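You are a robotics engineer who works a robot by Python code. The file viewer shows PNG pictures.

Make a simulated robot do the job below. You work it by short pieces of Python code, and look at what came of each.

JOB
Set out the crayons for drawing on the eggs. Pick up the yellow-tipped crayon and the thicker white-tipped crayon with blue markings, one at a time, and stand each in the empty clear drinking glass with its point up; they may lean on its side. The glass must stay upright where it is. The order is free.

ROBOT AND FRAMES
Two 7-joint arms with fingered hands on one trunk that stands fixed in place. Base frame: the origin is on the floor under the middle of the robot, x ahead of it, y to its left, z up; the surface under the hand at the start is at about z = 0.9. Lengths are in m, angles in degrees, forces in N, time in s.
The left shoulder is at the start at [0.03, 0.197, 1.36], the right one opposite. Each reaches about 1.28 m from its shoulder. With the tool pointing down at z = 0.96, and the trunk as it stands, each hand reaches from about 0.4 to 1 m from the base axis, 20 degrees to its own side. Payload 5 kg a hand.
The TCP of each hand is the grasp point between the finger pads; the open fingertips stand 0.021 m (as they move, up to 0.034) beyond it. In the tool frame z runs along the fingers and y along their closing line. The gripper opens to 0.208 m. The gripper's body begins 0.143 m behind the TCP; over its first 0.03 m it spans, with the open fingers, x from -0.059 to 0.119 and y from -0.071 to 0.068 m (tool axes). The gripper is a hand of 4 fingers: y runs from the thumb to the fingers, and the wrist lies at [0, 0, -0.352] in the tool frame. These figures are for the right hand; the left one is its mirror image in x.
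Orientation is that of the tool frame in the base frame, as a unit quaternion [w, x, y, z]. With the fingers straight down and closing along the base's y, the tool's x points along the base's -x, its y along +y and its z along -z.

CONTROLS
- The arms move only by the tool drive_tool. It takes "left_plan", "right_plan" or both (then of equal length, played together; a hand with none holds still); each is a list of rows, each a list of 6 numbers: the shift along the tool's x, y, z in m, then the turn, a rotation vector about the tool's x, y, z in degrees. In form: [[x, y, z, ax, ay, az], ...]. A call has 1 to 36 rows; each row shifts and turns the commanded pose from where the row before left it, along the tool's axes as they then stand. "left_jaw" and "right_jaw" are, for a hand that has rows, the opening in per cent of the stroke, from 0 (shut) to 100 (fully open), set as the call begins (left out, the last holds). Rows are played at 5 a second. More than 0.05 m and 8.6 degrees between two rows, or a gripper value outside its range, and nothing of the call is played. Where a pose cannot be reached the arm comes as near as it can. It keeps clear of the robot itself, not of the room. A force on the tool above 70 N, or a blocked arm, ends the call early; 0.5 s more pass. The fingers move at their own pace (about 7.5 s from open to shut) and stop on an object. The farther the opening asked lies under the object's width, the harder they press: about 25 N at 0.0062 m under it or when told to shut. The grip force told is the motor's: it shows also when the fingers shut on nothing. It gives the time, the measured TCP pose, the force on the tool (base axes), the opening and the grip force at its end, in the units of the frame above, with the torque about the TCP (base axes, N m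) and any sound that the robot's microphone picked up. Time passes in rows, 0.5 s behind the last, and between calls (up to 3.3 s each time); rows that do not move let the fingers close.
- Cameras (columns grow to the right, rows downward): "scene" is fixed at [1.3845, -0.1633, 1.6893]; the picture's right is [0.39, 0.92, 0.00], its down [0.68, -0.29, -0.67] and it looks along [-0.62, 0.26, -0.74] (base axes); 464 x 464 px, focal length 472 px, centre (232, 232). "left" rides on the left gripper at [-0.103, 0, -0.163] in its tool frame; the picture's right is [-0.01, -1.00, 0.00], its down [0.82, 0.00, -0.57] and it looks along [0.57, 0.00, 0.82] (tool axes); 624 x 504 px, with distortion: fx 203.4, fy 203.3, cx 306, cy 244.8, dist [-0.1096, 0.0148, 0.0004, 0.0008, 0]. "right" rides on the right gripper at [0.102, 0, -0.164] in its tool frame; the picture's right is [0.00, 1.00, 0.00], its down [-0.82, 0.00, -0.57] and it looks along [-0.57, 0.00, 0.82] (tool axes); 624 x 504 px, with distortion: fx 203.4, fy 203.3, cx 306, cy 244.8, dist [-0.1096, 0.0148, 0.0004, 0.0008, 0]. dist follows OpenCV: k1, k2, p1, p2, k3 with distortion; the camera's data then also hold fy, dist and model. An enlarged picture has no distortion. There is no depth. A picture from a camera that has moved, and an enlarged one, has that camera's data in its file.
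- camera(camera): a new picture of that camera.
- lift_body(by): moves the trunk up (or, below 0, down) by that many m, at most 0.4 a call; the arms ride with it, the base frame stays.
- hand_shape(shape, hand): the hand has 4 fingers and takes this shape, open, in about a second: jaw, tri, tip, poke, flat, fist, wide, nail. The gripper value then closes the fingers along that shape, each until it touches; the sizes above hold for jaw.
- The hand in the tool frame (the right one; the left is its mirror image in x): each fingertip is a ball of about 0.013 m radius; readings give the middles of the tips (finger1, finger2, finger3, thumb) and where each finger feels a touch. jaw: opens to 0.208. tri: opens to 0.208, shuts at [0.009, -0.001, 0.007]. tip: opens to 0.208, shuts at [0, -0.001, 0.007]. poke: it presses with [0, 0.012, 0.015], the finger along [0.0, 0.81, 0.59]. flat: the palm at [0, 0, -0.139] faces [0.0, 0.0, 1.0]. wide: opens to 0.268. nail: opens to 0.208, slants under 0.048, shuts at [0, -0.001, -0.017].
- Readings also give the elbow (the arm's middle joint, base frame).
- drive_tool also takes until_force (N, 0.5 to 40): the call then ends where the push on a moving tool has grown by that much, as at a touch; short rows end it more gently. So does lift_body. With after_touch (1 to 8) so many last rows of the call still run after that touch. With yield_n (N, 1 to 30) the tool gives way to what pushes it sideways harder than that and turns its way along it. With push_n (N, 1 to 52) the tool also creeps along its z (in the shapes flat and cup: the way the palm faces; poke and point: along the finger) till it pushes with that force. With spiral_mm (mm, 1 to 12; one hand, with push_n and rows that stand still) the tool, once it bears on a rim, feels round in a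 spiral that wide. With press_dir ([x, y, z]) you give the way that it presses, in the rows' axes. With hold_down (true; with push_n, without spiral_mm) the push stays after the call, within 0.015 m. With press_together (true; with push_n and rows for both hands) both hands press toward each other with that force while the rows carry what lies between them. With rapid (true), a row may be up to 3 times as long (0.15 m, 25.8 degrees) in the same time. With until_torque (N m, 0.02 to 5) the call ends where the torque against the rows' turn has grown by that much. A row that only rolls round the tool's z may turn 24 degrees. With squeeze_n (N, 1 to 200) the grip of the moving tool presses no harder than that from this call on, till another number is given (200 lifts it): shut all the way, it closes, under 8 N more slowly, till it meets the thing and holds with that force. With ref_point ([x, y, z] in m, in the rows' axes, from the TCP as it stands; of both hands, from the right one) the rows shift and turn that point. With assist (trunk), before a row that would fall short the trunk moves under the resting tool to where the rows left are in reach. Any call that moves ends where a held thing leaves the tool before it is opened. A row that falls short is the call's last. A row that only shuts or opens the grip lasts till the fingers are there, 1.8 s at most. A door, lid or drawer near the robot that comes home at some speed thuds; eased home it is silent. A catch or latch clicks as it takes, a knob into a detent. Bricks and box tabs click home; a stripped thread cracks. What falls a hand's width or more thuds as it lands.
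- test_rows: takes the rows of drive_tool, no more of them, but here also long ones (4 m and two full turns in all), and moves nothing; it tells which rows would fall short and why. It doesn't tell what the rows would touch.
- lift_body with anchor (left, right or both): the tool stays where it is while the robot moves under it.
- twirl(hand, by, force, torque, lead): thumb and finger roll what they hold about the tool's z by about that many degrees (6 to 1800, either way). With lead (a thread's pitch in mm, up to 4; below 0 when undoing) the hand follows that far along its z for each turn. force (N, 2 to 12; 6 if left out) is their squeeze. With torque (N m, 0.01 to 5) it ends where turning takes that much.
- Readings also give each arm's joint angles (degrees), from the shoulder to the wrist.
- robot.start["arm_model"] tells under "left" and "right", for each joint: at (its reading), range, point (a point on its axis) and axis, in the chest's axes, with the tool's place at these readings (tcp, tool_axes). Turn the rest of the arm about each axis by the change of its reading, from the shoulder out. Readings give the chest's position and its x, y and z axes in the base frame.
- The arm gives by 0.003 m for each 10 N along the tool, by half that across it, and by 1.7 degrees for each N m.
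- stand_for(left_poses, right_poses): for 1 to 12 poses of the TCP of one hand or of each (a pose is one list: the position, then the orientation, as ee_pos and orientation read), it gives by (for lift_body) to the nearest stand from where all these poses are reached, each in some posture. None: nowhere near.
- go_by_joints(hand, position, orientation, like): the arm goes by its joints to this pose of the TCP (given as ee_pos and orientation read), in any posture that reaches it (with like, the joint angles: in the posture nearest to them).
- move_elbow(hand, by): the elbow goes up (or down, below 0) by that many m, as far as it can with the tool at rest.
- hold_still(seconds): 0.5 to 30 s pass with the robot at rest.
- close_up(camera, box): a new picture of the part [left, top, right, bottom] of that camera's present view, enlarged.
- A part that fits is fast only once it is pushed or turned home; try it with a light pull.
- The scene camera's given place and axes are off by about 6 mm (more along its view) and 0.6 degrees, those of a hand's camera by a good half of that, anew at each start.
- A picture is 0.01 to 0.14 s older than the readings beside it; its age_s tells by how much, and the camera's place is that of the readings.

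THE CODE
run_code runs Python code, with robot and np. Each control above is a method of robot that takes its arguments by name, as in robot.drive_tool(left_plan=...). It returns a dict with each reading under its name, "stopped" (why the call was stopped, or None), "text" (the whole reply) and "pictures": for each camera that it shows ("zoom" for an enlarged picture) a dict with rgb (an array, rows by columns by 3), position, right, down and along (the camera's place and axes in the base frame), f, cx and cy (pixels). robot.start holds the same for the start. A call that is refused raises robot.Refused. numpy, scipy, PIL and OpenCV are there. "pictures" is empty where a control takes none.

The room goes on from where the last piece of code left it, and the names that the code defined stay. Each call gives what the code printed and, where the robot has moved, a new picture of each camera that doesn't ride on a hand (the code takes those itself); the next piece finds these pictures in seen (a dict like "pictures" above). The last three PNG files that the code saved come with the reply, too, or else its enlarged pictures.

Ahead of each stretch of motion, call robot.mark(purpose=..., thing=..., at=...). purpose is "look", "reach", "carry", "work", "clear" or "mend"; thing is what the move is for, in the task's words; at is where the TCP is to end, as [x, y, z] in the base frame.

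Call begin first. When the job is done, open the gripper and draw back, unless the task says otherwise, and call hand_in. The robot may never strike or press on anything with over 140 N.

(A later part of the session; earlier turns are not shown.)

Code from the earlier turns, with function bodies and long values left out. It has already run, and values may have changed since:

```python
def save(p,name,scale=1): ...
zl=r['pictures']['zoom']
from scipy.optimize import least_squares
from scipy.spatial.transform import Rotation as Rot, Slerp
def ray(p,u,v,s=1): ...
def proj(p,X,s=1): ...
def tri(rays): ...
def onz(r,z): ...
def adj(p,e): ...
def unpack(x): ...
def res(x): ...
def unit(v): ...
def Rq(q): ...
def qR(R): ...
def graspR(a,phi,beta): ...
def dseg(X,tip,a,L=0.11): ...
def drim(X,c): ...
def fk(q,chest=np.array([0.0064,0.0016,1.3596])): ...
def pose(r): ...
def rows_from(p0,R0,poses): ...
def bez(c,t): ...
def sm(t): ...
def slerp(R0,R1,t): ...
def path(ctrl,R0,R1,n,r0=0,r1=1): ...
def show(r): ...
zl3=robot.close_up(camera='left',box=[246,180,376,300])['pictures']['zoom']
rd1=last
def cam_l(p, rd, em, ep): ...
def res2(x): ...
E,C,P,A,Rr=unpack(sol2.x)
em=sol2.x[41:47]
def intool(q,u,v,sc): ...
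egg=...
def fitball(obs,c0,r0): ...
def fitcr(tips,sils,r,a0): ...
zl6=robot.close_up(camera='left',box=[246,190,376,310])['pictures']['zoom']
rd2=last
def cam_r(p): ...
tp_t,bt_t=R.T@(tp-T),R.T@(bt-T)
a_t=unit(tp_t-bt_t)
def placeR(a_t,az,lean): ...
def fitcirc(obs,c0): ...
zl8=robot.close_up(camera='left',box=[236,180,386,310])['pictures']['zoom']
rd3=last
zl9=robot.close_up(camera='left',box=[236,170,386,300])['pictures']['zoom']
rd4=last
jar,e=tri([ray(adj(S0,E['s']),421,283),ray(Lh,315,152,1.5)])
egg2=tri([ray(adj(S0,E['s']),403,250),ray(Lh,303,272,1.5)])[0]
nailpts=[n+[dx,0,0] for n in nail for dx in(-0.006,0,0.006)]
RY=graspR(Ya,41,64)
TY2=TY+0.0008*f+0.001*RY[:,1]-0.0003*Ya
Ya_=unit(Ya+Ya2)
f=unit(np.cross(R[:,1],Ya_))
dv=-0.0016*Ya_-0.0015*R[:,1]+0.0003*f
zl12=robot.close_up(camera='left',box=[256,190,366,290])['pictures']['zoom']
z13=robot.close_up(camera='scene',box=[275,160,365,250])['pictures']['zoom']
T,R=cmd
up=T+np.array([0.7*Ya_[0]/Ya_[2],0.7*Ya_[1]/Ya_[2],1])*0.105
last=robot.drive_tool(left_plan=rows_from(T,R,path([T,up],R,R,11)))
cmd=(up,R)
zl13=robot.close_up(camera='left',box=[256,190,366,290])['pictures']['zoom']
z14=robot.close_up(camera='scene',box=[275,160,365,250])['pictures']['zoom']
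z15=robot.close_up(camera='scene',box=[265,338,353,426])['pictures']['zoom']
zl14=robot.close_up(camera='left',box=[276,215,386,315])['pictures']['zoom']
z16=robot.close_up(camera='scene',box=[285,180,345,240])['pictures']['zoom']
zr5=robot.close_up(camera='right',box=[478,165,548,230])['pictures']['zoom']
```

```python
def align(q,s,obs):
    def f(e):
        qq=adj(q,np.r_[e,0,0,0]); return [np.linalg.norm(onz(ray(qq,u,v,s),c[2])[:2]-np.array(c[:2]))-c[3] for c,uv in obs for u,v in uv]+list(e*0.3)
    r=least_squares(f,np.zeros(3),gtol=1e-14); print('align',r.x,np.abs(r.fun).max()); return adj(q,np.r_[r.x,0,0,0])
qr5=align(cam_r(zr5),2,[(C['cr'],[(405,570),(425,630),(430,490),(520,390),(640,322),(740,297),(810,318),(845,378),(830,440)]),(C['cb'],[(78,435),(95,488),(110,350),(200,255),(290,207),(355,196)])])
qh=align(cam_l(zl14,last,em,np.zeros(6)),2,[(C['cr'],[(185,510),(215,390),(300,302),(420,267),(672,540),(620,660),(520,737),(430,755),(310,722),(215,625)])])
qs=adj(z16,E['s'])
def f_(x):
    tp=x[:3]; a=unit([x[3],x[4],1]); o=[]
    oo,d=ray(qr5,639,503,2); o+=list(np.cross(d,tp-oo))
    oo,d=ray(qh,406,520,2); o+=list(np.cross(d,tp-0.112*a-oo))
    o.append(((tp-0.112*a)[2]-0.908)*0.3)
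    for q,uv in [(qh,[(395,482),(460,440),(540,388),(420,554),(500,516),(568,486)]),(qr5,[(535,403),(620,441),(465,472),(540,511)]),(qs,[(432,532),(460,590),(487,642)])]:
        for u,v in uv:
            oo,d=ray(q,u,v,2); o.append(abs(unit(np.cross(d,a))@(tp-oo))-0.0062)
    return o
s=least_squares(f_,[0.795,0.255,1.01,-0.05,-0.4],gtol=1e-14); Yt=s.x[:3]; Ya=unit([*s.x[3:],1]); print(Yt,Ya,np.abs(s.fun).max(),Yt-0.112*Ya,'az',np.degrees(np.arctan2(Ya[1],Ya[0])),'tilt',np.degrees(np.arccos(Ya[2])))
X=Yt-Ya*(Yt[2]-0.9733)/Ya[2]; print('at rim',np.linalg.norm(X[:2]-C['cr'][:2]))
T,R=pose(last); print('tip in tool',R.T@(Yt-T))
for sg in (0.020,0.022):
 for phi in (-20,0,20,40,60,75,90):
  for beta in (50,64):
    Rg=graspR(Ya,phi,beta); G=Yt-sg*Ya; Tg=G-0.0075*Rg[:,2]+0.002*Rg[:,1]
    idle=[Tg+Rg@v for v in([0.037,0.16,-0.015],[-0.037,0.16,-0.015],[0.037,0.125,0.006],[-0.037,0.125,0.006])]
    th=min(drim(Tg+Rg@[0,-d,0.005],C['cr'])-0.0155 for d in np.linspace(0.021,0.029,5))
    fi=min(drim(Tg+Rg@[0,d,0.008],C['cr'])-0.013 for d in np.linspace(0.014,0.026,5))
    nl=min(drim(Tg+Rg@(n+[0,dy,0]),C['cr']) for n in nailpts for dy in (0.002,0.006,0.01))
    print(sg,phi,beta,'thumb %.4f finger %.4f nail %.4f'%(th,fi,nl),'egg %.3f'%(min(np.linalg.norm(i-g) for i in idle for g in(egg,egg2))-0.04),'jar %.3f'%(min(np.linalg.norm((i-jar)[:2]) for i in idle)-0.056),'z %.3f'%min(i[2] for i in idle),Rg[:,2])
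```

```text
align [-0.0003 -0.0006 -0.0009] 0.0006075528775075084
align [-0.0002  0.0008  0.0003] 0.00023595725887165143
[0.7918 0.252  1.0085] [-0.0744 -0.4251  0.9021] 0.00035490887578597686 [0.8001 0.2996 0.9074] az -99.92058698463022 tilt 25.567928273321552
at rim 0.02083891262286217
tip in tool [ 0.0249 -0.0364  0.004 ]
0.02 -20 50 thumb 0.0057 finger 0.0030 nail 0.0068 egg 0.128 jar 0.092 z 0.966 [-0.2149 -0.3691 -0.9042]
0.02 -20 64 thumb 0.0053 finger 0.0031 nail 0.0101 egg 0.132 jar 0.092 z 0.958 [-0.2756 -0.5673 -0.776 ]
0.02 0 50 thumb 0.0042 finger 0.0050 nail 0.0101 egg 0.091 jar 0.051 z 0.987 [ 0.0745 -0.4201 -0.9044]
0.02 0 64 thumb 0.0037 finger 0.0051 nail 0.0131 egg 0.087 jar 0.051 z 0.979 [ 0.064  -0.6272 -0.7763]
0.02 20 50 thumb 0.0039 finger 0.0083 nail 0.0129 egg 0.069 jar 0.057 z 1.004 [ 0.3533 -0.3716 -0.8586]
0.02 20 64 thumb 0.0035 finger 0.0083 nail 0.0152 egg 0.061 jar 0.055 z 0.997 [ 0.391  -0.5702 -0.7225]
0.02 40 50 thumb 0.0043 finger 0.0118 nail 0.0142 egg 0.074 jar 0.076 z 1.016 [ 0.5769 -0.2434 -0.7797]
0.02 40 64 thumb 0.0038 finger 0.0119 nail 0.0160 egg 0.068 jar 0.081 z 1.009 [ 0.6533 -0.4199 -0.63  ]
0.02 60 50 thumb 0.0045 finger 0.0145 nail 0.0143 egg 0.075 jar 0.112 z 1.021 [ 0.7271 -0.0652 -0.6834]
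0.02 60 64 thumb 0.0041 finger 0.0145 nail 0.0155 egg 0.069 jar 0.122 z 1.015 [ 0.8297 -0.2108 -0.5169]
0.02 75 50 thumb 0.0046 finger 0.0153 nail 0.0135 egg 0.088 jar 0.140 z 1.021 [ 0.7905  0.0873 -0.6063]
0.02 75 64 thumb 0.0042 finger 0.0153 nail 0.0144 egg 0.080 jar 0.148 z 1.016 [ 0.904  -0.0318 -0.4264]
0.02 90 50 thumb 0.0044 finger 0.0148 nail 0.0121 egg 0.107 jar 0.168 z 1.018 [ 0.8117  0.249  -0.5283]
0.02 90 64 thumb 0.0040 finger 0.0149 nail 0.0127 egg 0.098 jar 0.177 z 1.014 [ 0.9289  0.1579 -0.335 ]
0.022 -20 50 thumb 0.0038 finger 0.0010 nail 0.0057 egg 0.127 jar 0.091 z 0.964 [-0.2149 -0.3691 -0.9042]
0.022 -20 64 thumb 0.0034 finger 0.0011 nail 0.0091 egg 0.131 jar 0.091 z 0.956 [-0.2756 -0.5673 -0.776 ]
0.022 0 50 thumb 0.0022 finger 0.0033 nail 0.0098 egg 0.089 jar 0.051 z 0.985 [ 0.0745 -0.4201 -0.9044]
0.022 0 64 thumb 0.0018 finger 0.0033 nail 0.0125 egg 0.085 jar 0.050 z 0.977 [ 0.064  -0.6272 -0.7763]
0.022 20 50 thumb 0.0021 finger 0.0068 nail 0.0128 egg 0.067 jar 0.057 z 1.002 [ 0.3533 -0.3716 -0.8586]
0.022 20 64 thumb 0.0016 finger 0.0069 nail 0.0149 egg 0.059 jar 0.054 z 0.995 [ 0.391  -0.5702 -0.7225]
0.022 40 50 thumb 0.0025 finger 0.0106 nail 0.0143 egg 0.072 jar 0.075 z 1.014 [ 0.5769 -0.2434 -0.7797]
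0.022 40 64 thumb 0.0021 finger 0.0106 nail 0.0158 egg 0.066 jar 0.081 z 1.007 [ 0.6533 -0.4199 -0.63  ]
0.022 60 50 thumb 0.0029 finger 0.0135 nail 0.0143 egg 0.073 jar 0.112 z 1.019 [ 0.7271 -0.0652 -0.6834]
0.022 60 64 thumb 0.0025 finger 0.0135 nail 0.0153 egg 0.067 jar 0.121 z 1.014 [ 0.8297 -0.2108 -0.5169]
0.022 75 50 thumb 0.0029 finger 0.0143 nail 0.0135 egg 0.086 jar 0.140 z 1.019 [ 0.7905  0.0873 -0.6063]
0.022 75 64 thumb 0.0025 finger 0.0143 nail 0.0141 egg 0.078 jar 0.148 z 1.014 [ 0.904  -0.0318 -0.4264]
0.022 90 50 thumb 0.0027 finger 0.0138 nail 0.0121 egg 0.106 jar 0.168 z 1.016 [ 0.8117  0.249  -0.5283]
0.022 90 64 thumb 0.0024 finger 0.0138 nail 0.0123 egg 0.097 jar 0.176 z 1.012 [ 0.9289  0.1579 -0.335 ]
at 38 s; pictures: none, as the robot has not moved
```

```python
rdg={'left_ee_pos':[0.8242,0.2719,0.9956],'left_orientation':[0.283,0.404,0.866,-0.087]}
Tg,Rg=pose(rdg); qg=cam_l(zl12,rdg,em,np.zeros(6))
tp,e=tri([ray(qg,431,241,1.5),ray(adj(z13,E['s']),439,556,2)]); tt=Rg.T@(tp-Tg); at=Rg.T@Ya_; ft=unit(np.cross([0,1,0],at)); m=np.array([0,0,0.0065])
print('failed grip: tip',tt,'s',(tt-m)@at,'fwd',(tt-m)@ft)
ft=unit(np.cross([0,1,0],a_t)); print('white: s',(tp_t-m)@a_t,'fwd',(tp_t-m)@ft)
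T,R=pose(last)
RY=graspR(Ya,35,62); TY=Yt-0.0205*Ya-0.007*RY[:,2]+0.0022*RY[:,1]
print('turn',np.degrees(Rot.from_matrix(R.T@RY).as_rotvec()),TY,T)
def handclr(p,Rm,w):
    # spheres along thumb and finger; w = opening
    k=(0.0307-w)/2
    sp=[]
    for t in np.linspace(0,1,6):
        sp.append(((1-t)*np.array([0,-0.0312+k,0.0055])+t*np.array([0,-0.0447+0.8*k,-0.0205]),0.016))
        sp.append(((1-t)*np.array([0,0.0277-k,0.0085])+t*np.array([0,0.052-0.8*k,-0.017]),0.013))
    for dx in(-0.007,0.007): sp.append((np.array([dx,-0.0447+0.8*k,-0.0205]),0.0185)); sp.append((np.array([dx,0.052-0.8*k,-0.017]),0.015))
    return min(dseg(p+Rm@c,Yt-0.003*Ya,Ya)-r-0.0062 for c,r in sp)
print('now',handclr(T,R,0),handclr(T,R,0.028))
preY=TY+0.012*Ya
ps=path([T,T+[-0.008,0,0.028],TY+0.065*Ya,preY],R,RY,14,0.05,0.7)
print([round(float(handclr(p,Rm,min(0.028,0.0055*(i+1)))),4) for i,(p,Rm) in enumerate(ps)])
print(np.array([p for p,_ in ps]))
```

```text
failed grip: tip [-0.0121 -0.0007 -0.0031] s 0.01504493078115362 fwd -0.003373443038641222
white: s 0.015365499688274043 fwd 0.003387542884985234
turn [ -6.9276 -11.3052  13.8733] [0.7909 0.2649 0.9954] [0.8301 0.2614 1.0286]
now 0.008626862299038543 0.005508375252848073
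[0.0093, 0.0096, 0.0099, 0.0107, 0.0119, 0.013, 0.0133, 0.0125, 0.0106, 0.0083, 0.0062, 0.0053, 0.0055, 0.0055]
[[0.8297 0.2614 1.0298]
 [0.8285 0.2612 1.033 ]
 [0.8262 0.2605 1.0372]
 [0.8226 0.2591 1.0415]
 [0.8176 0.257  1.0449]
 [0.8118 0.2545 1.0466]
 [0.8056 0.2522 1.0459]
 [0.7998 0.2506 1.0426]
 [0.7951 0.2503 1.0369]
 [0.7919 0.2514 1.0295]
 [0.7902 0.2537 1.0213]
 [0.7897 0.2565 1.0138]
 [0.7899 0.2589 1.0083]
 [0.79   0.2598 1.0063]]
at 38 s; pictures: none, as the robot has not moved
```

```python
preY=TY+0.008*Ya
ps=path([T,T+[-0.008,0,0.028],TY+0.065*Ya,preY],R,RY,14,0.05,0.7)
rows=rows_from(T,R,ps)
t=robot.test_rows(left_plan=rows+rows_from(preY,RY,[(TY,RY),(TY+0.12*Ya,RY)]))['text']; print(t)
if t.startswith('every row'):
    robot.mark(purpose='mend',thing='yellow-tipped crayon',at=[float(v) for v in TY])
    last=robot.drive_tool(left_plan=rows,left_jaw=13); show(last); cmd=(preY,RY); p,R=pose(last); print(p-preY,np.degrees(Rot.from_matrix(R@RY.T).as_rotvec()))
    def three():
        a=robot.close_up(camera='left',box=[256,190,366,290])['pictures']['zoom']; save(a,'a.png',2)
        b=robot.close_up(camera='scene',box=[275,170,345,240])['pictures']['zoom']; save(b,'b.png',2)
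        c=robot.close_up(camera='right',box=[478,160,548,225])['pictures']['zoom']; save(c,'c.png',1.5)
        return a,b,c
    za,zb,zc=three()
```

```text
every row is in reach
left fingertips at the last pose, as now bent (base frame): [[0.906, 0.284, 1.193], [0.795, 0.215, 1.101], [0.889, 0.337, 1.144], [0.772, 0.202, 1.094]]
clock: 41.4
left_ee_pos: [0.7907, 0.2625, 1.0023]
left_orientation: [0.398, 0.477, 0.783, -0.038]
left_ft_force: [-0.9, 0.1, -0.1]
left_moment: [-0.01, -0.06, 0.01]
left_gripper_width: 0.025
left_gripper_force: 0.0
left_shape: tip
left_fingertips: [[-0.0366, 0.1641, -0.0203], [0.0003, 0.0262, 0.0089], [0.0371, 0.164, -0.0186], [-0.0003, -0.0291, 0.0064]]
left_joint angles: [53.5, 48.6, 38.6, 109.6, 0.7, 2.0, -12.8]
left_elbow: [0.2785, 0.5705, 1.5354]
left joints allow a turn about the tool's z of: [230.0, -260.0]
chest position: [0.0063, 0.0014, 1.3587] 
stopped: None
[ 0.0004  0.001  -0.0003] [ 0.0878  0.0634 -0.0477]
at 41 s; pictures: scene, a.png, b.png, c.png
```

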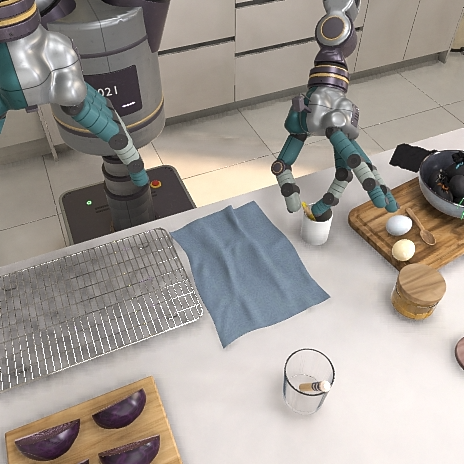

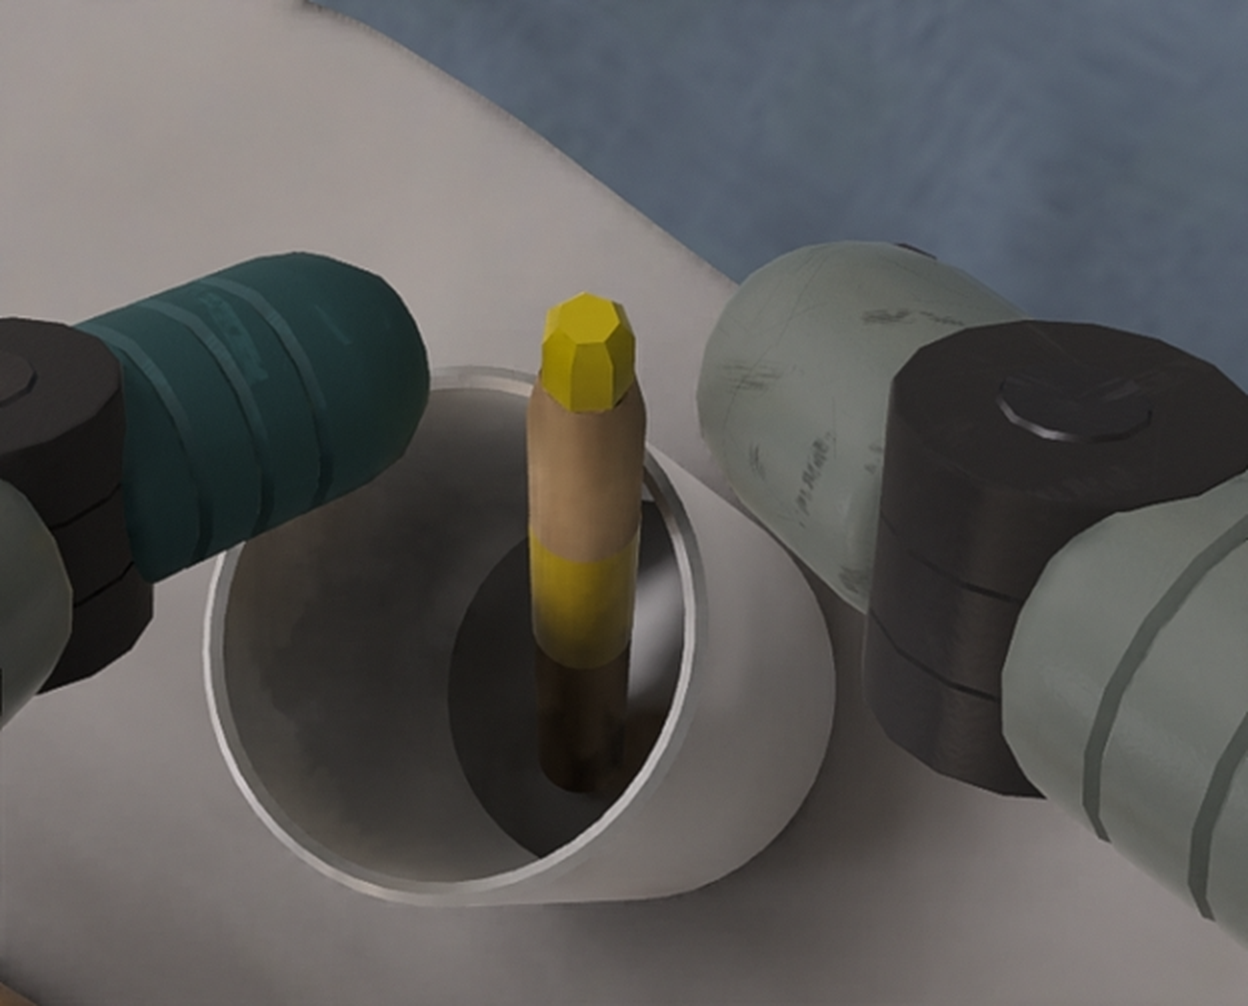

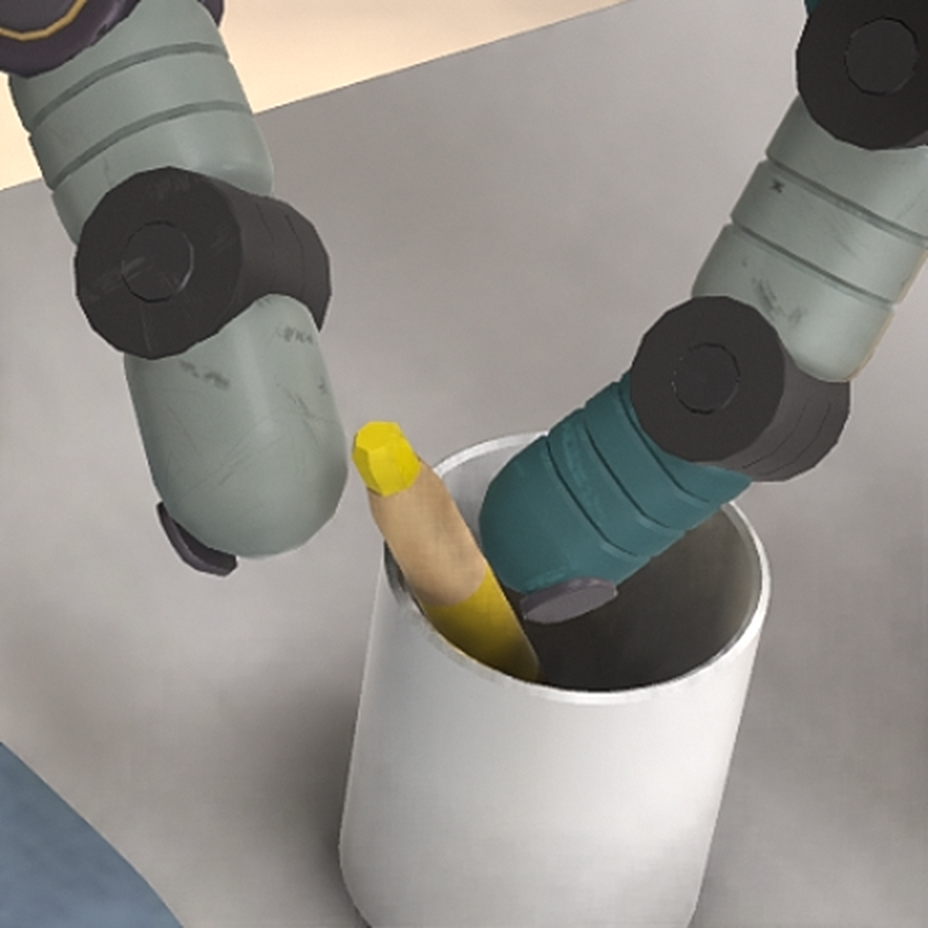

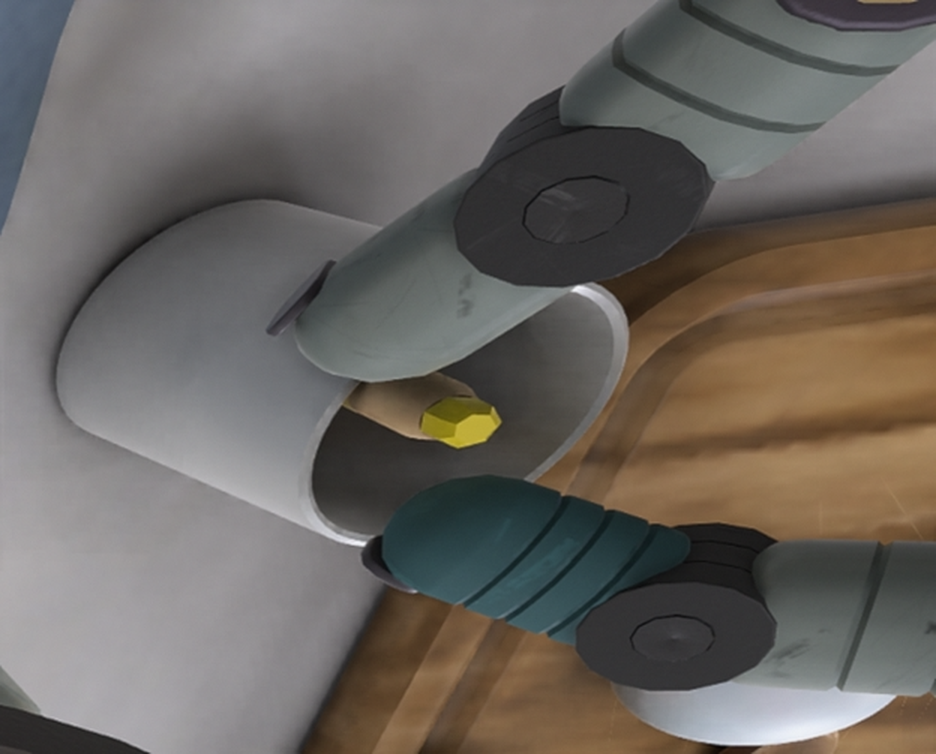

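```python
T,R=pose(last)
qh=cam_l(za,last,em,np.zeros(6)); qs=adj(zb,E['s'])
qr=align(cam_r(zc),1.5,[(C['cr'],[(299,480),(315,530),(345,544),(325,410),(600,285),(630,335),(610,400),(560,458)]),(C['cb'],[(56,380),(68,418),(80,315),(145,245),(210,209),(265,200)])])
qh=align(qh,2,[(C['cr'],[(203,650),(230,770),(320,872),(440,907),(570,870),(660,770),(706,620),(680,495),(470,365),(520,373),(216,560)]),(C['cb'],[(835,690),(810,585),(760,523),(810,790),(740,868)])])
tp,e=tri([ray(qh,586,318,2),ray(qs,378,438,2),ray(qr,474,428,1.5)]); print(tp,e)
Yt3,Ya3,e1,e2=fitcr([(qh,2,(586,318)),(qs,2,(378,438)),(qr,1.5,(474,428))],[(qh,2,[(527,425),(530,540),(534,640),(539,745),(646,420),(640,540),(633,640)]),(qs,2,[(371,515),(398,566),(420,605),(437,478),(487,565),(535,655)])],0.0062,Ya); print(Ya3,Ya,e2)
fb,e1=fitball([(qh,2,[(430,375),(422,325),(394,282),(347,259),(300,251),(422,420),(397,460)]),(qs,2,[(479,522),(485,495),(505,465),(485,555),(503,583)]),(qr,1.5,[(382,545),(392,517),(420,492),(455,479),(488,475),(390,573)])],T+R@[0,.026,.008],.0125)
tb,e2=fitball([(qh,2,[(696,400),(705,338),(739,284),(799,247),(850,240),(704,446)]),(qs,2,[(347,467),(335,510),(302,544),(262,557),(237,555),(158,490)]),(qr,1.5,[(295,333),(302,355),(330,375),(375,382),(430,374)])],T+R@[0,-.029,.005],.0155)
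print(R.T@(fb[:3]-T),fb[3],e1,R.T@(tb[:3]-T),tb[3],e2)
mid=(fb[:3]*0.53+tb[:3]*0.47); f=unit(np.cross(R[:,1],Ya3))
print('s',(tp-mid)@Ya3,'fwd',(tp-mid)@f,'y',(tp-mid)@R[:,1])
Tc=T+qh['position']-cam_l(za,last,em,np.zeros(6))['position']
print('nominal s',(tp-Tc-0.0065*R[:,2])@Ya3,'fwd',(tp-Tc-0.0065*R[:,2])@f,'y',(tp-Tc)@R[:,1])
print('thumb rim',[drim(tb[:3]-d*Ya3+k*R[:,1],C['cr'])-0.0155 for d in(0.007,0.009) for k in(0,0.008)])
```

```text
align [-0.0002  0.0003 -0.0015] 0.00045595421685543785
align [ 0.0003  0.0009 -0.0003] 0.0008720770132520997
[0.7919 0.2525 1.0075] [array([-0.0002,  0.0002, -0.0001]), array([-0.0001, -0.0002, -0.    ]), array([0.0003, 0.    , 0.0001])]
[-0.0749 -0.42    0.9044] [-0.0744 -0.4251  0.9021] 0.0007706598502377274
[-0.0001  0.0255  0.0103] 0.01256286192212599 0.0003405693519262683 [-0.0001 -0.0292  0.0074] 0.015318241616509435 0.0004779244227464813
s 0.012938540959376861 fwd -0.001307861908960619 y -0.002587201312991562
nominal s 0.012487701525975966 fwd 0.001233102644118067 y -0.0033728098103973226
thumb rim [np.float64(0.007011719359653095), np.float64(0.0022034077962469027), np.float64(0.005659330711503749), np.float64(0.00048259079627217816)]
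at 41 s; pictures: none, as the robot has not moved
```

```python
dv=-0.0076*Ya3-0.0012*R[:,1]
TY=cmd[0]+dv
robot.mark(purpose='mend',thing='yellow-tipped crayon',at=[float(v) for v in TY])
last=robot.drive_tool(left_plan=rows_from(cmd[0],R,path([cmd[0],TY],R,R,3)),until_force=3); show(last); cmd=(TY,RY)
za,zb,zc=three()
```

```text
clock: 42.5
left_ee_pos: [0.7909, 0.2641, 0.996]
left_orientation: [0.398, 0.477, 0.783, -0.038]
left_ft_force: [-0.5, -0.3, -0.3]
left_moment: [-0.02, -0.01, -0.02]
left_gripper_width: 0.025
left_gripper_force: 0.1
left_shape: tip
left_fingertips: [[-0.0366, 0.1641, -0.0203], [0.0003, 0.0262, 0.0089], [0.0371, 0.164, -0.0186], [-0.0003, -0.0291, 0.0064]]
left_joint angles: [53.6, 49.4, 38.5, 109.1, 0.4, 1.8, -13.1]
left_elbow: [0.2811, 0.5724, 1.5283]
left joints allow a turn about the tool's z of: [230.0, -260.0]
chest position: [0.0063, 0.0014, 1.3587] 
stopped: None
at 43 s; pictures: scene, a.png, b.png, c.png
```

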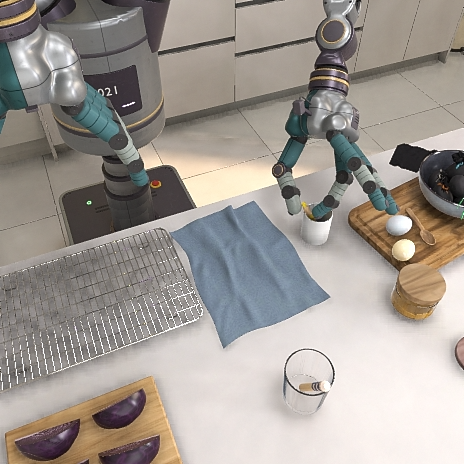

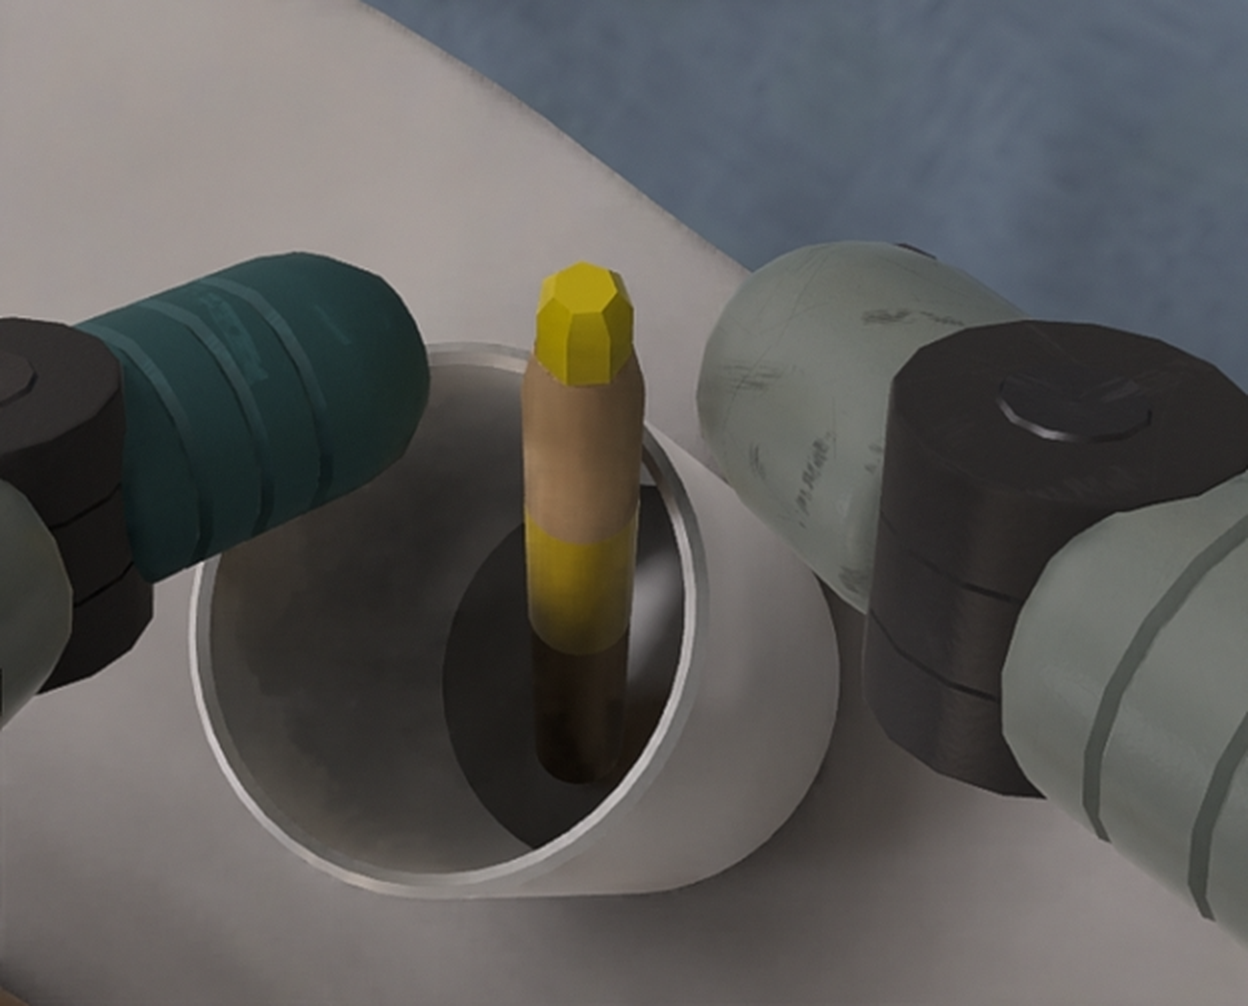

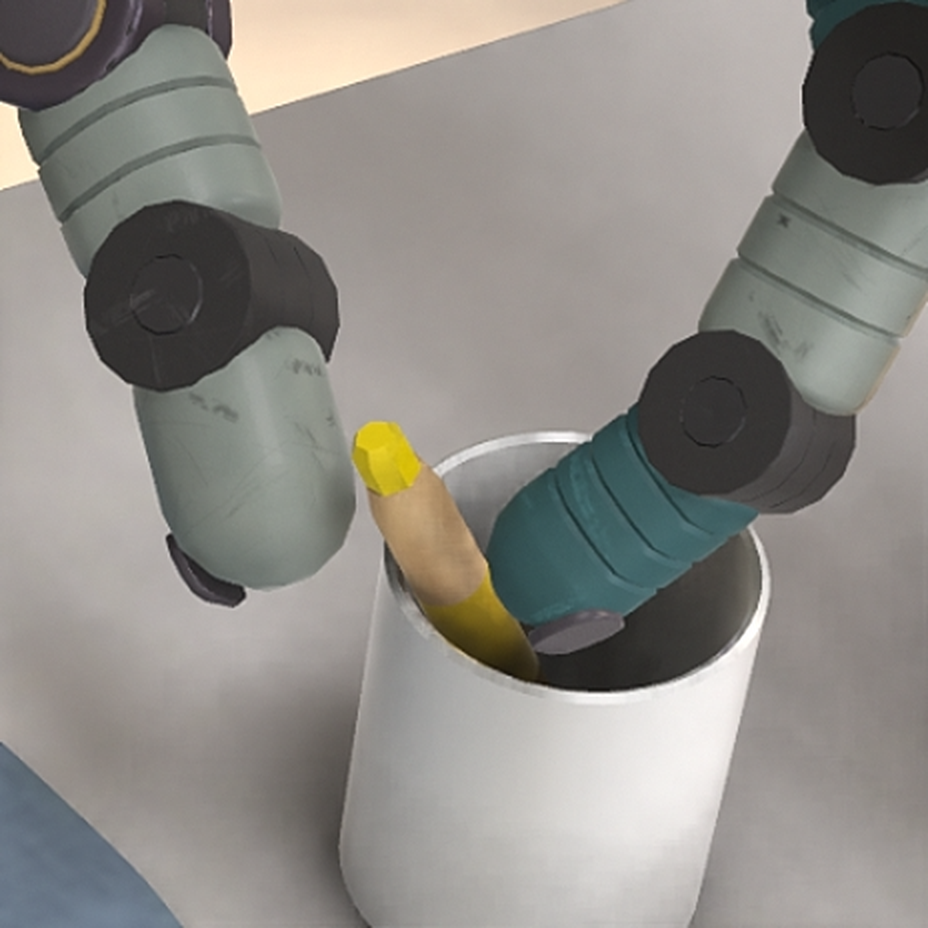

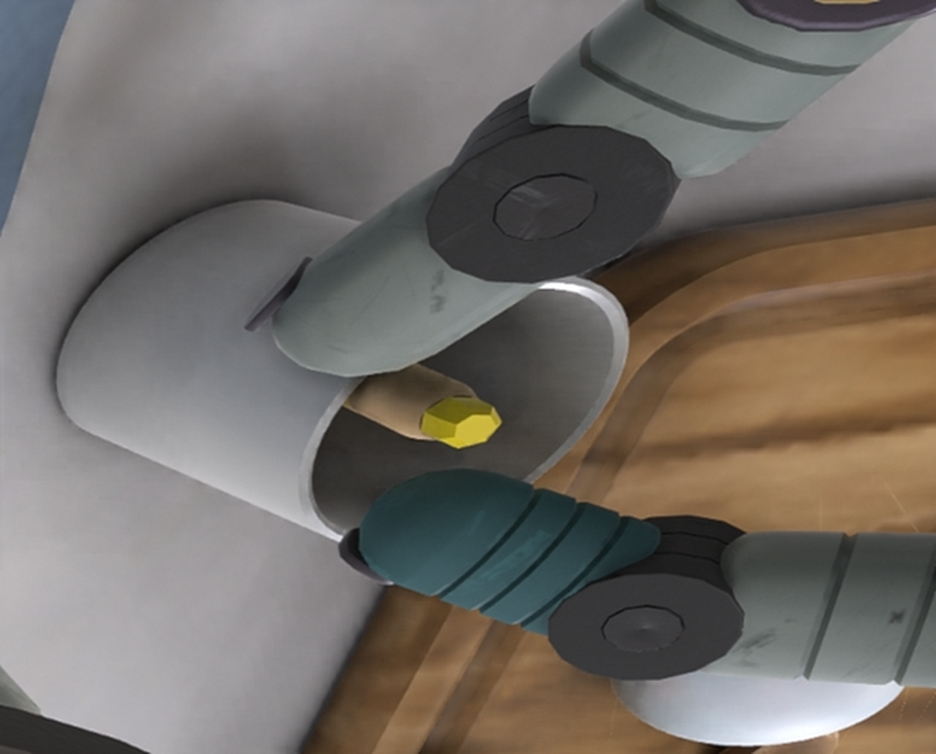

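```python
def inhand(z,rd,uv,sc,s,a):
    T_,R_=pose(rd); q=cam_l(z,rd,em,np.zeros(6)); o,d=ray(q,*uv,sc); m=T_+0.0065*R_[:,2]
    t=(s-(o-m)@a)/(d@a); X=o+t*d-m; return 'fwd %.4f y %.4f'%(X@unit(np.cross(R_[:,1],a)),X@R_[:,1]), proj(q,m,sc)
print('white',inhand(zl6,rd2,(589,246),2,0.0153,pose(rd2)[1]@a_t))
print('failed',inhand(zl12,rdg,(431,241),1.5,0.0148,Ya_))
T,R=pose(last)
qh=align(cam_l(za,last,em,np.zeros(6)),2,[(C['cr'],[(189,635),(217,760),(310,863),(435,899),(568,860),(660,757),(708,605),(681,477),(465,341),(520,350),(199,565)]),(C['cb'],[(839,680),(820,585),(812,782),(740,860)])])
qs=adj(zb,E['s'])
tp,e=tri([ray(qh,584,288,2),ray(qs,378,438,2),ray(qr,474,428,1.5)]); print(tp,e)
fb,e1=fitball([(qh,2,[(430,375),(422,325),(394,282),(347,259),(300,251),(422,420),(397,460)]),(qs,2,[(486,555),(492,529),(512,499),(510,616)]),(qr,1.5,[(358,538),(368,510),(395,486),(430,473),(462,469),(366,565)])],T+R@[0,.026,.008],.0125)
tb,e2=fitball([(qh,2,[(696,400),(705,338),(739,284),(799,247),(850,240),(704,446)]),(qs,2,[(356,500),(344,543),(311,577),(271,589),(246,587),(167,523)]),(qr,1.5,[(272,328),(279,350),(307,369),(350,376),(404,368)])],T+R@[0,-.029,.005],.0155)
mid=(fb[:3]*0.53+tb[:3]*0.47); f=unit(np.cross(R[:,1],Ya3)); sN=(tp-mid)@Ya3
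print('s',sN,'fwd',(tp-mid)@f,'y',(tp-mid)@R[:,1],'thumb rim closed',drim(tb[:3]+0.008*R[:,1],C['cr'])-0.0155)
print('now',inhand(za,last,(584,288),2,sN-0.0005,Ya3))
```

```text
white ('fwd 0.0042 y -0.0018', array([[572.6784, 343.055 ]]))
failed ('fwd -0.0031 y -0.0010', array([[422.8656, 288.326 ]]))
align [-0.0013  0.0002  0.0003] 0.0008617554828903619
[0.7919 0.2524 1.0075] [array([-0.0002,  0.0002, -0.0001]), array([-0.0001, -0.0002, -0.    ]), array([ 0.0003, -0.    ,  0.0001])]
s 0.020040871958307515 fwd -0.0026923890026550857 y -0.0021899331692940304 thumb rim closed 0.0024308562144506572
now ('fwd 0.0005 y -0.0010', array([[572.3439, 404.5381]]))
at 43 s; pictures: none, as the robot has not moved
```

```python
for n,z,rd in (('start',zl,robot.start),('cal',zl3,rd1),('white',zl6,rd2),('rd3',zl8,rd3),('rd4',zl9,rd4),('failed',zl12,rdg),('now',za,last)):
    T_,R_=pose(rd); print(n,R_.T@(z['position']-T_),R_.T@z['along'],z['f'],z['cx'],z['cy'])
r=robot.close_up(camera='left',box=[256,190,366,290]); print(r['text'][:600], r.keys())
```

```text
start [-0.1035 -0.0007 -0.1645] [ 0.5696 -0.0024  0.8219] 724.5 -501.1 870.2
cal [-0.105   0.0015 -0.1653] [ 0.5725 -0.0038  0.8199] 832.9 290.7 272.1
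white [-0.105   0.0011 -0.1622] [ 0.571  -0.0022  0.821 ] 832.9 290.7 229.4
rd3 [-0.1039  0.0014 -0.1626] [ 0.5714 -0.0011  0.8206] 764.8 292.3 250.6
rd4 [-0.104   0.0014 -0.1625] [ 0.5718 -0.0007  0.8204] 764.2 292.3 290.4
failed [-0.1034  0.0015 -0.165 ] [ 0.571  -0.0032  0.8209] 1006.3 286.6 276.2
now [-0.1042  0.0021 -0.1616] [ 0.5728 -0.0019  0.8198] 1006.3 286.6 276.2
4.95 times; it has an f, cx and cy of its own dict_keys(['stopped', 'text', '4.95 times; it has an f, cx and cy of its own', 'pictures'])
at 43 s; pictures: 100_zoom.png
```

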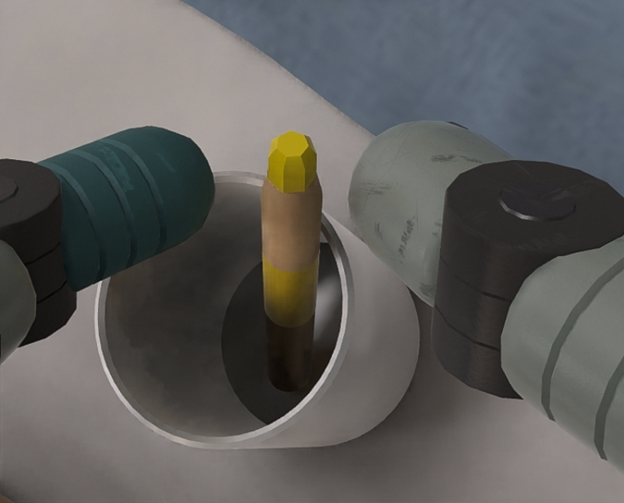

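```python
dv=-0.0013*f
robot.mark(purpose='mend',thing='yellow-tipped crayon',at=[float(v) for v in TY+dv])
za0=za
last=robot.drive_tool(left_plan=[[*map(float,R.T@dv),0,0,0]]+[[0]*6]*4,left_jaw=0,squeeze_n=10); show(last); cmd=(TY+dv,RY)
za,zb,zc=three(); print(za['position']-za0['position'],dv)
```

```text
clock: 44.1
left_ee_pos: [0.7913, 0.2654, 0.9951]
left_orientation: [0.398, 0.477, 0.783, -0.038]
left_ft_force: [0.9, 0.6, -0.6]
left_mean force: [-0.14, 0.0, 0.1]
left_moment: [0.01, 0.03, 0.02]
left_gripper_width: 0.0081
left_gripper_force: 9.4
left_shape: tip
left_fingertips: [[-0.0377, 0.1448, -0.0052], [0.0003, 0.016, 0.0072], [0.037, 0.1442, -0.0043], [-0.0001, -0.0195, 0.0043]]
left_touch: [-, [-0.0004, 0.0058, 0.0079], -, [-0.0007, -0.0072, 0.0076]]
left_joint angles: [53.9, 49.3, 38.5, 109.2, 0.3, 1.9, -13.2]
left_elbow: [0.2787, 0.5738, 1.5265]
left joints allow a turn about the tool's z of: [230.0, -260.0]
chest position: [0.0063, 0.0015, 1.3587] 
stopped: None
[-0.0015  0.002   0.0001] [-0.0008  0.0009  0.0004]
at 44 s; pictures: scene, a.png, b.png, c.png
```

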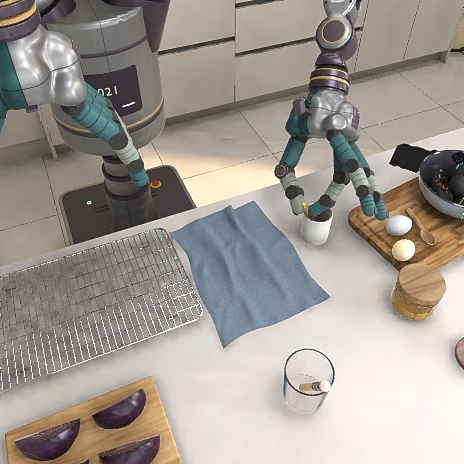

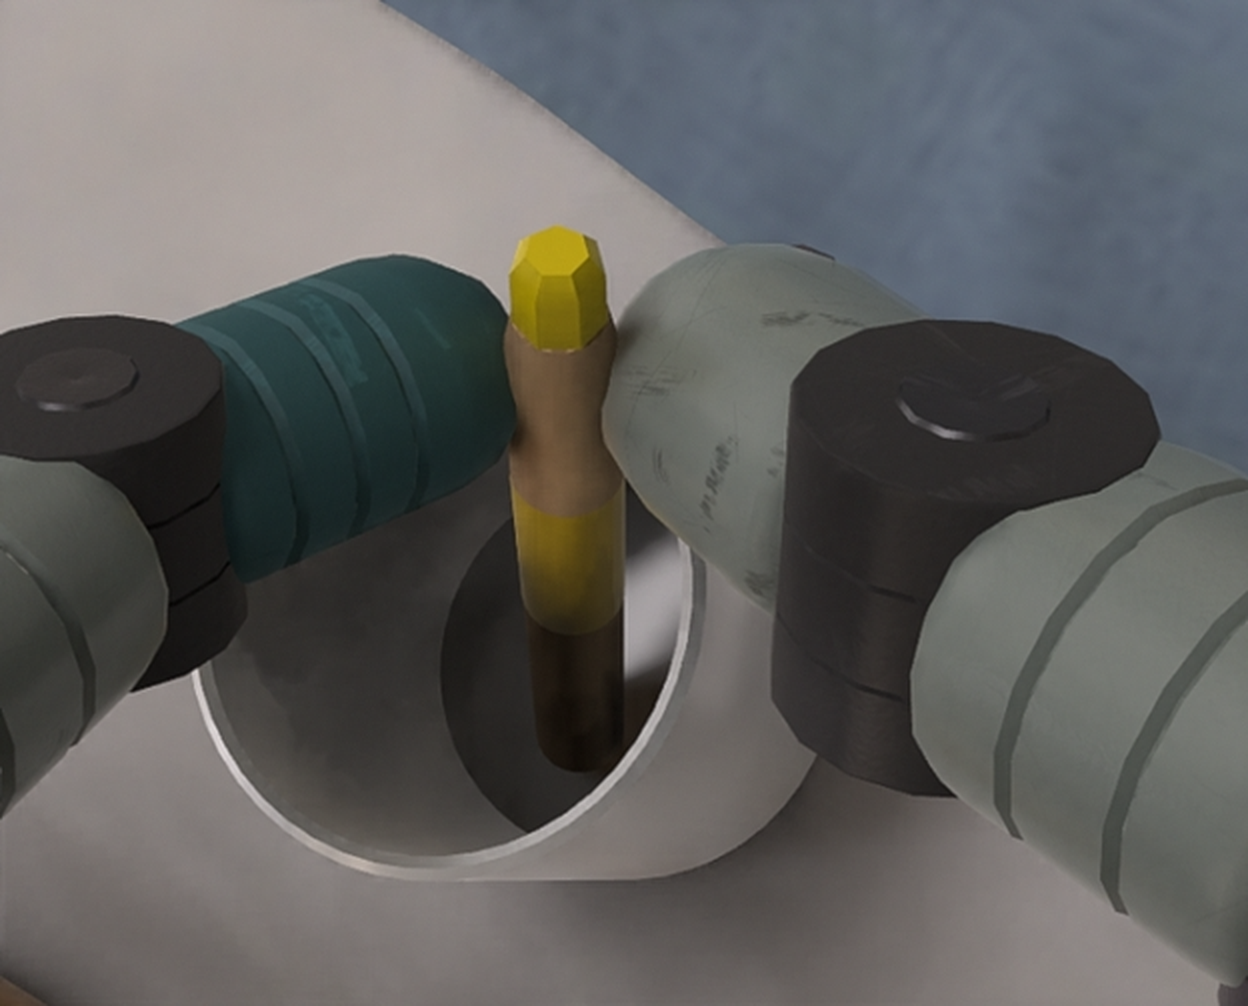

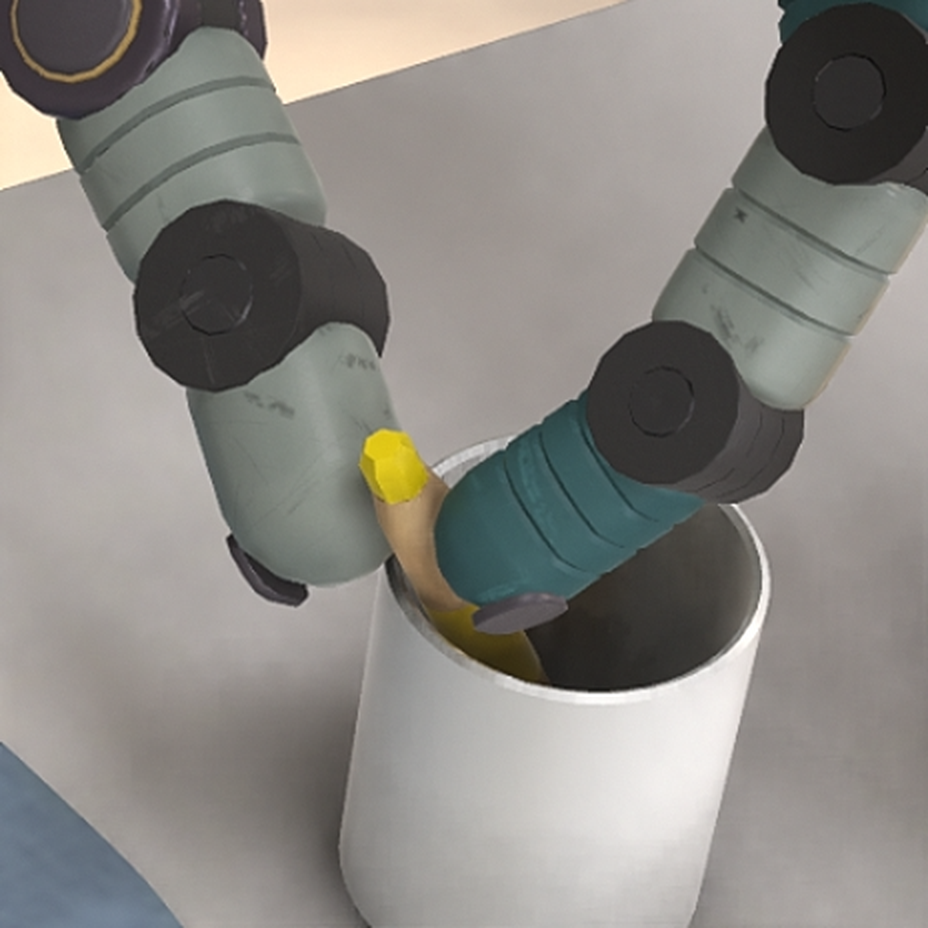

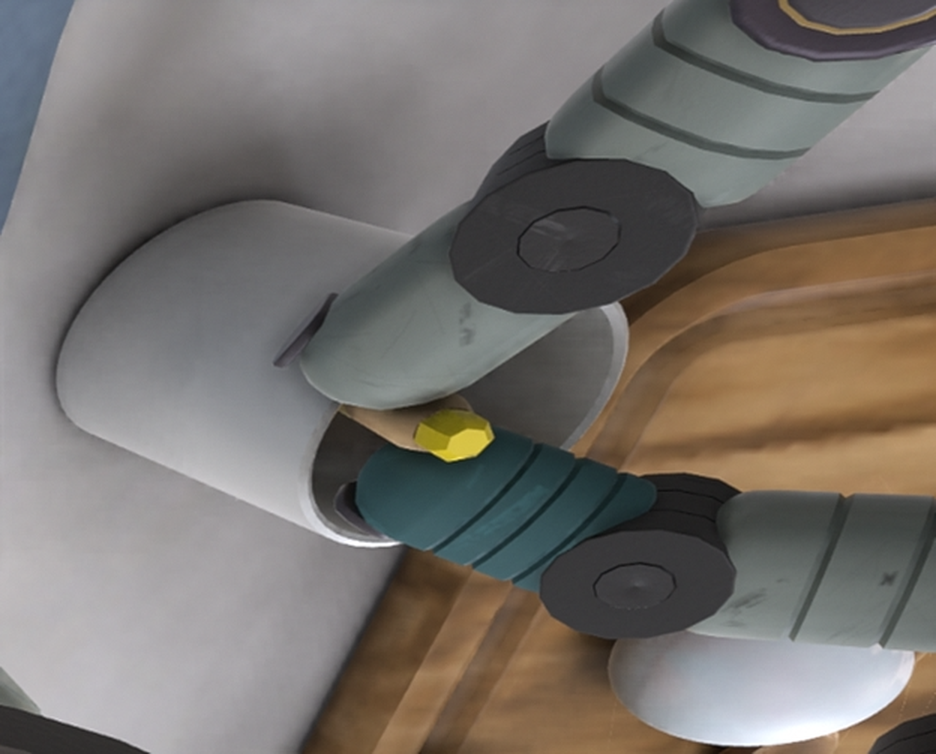

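```python
T,R=cmd; dirY=unit(Ya3+[0.02,0.03,0])
up=T+0.04*dirY
robot.mark(purpose='carry',thing='yellow-tipped crayon',at=[1.108,0.086,1.012])
za1=za
last=robot.drive_tool(left_plan=rows_from(T,R,path([T,up],R,R,7))); show(last); cmd=(up,R)
za,zb,zc=three()
```

```text
clock: 45.8
left_ee_pos: [0.7878, 0.2508, 1.0313]
left_orientation: [0.398, 0.477, 0.783, -0.038]
left_ft_force: [0.0, -0.1, -0.7]
left_moment: [0.02, -0.01, -0.02]
left_gripper_width: 0.0078
left_gripper_force: 10.2
left_shape: tip
left_fingertips: [[-0.0372, 0.1246, 0.0054], [0.0003, 0.016, 0.0072], [0.0372, 0.123, 0.0058], [0.0003, -0.0188, 0.0057]]
left_touch: [-, [0.0002, 0.0056, 0.0078], -, [-0.0008, -0.0068, 0.0069]]
left_joint angles: [52.1, 45.1, 38.7, 111.6, 2.1, 2.0, -11.1]
left_elbow: [0.2741, 0.558, 1.5629]
left joints allow a turn about the tool's z of: [240.0, -260.0]
chest position: [0.0062, 0.0013, 1.3587] 
stopped: None
at 46 s; pictures: scene, a.png, b.png, c.png
```

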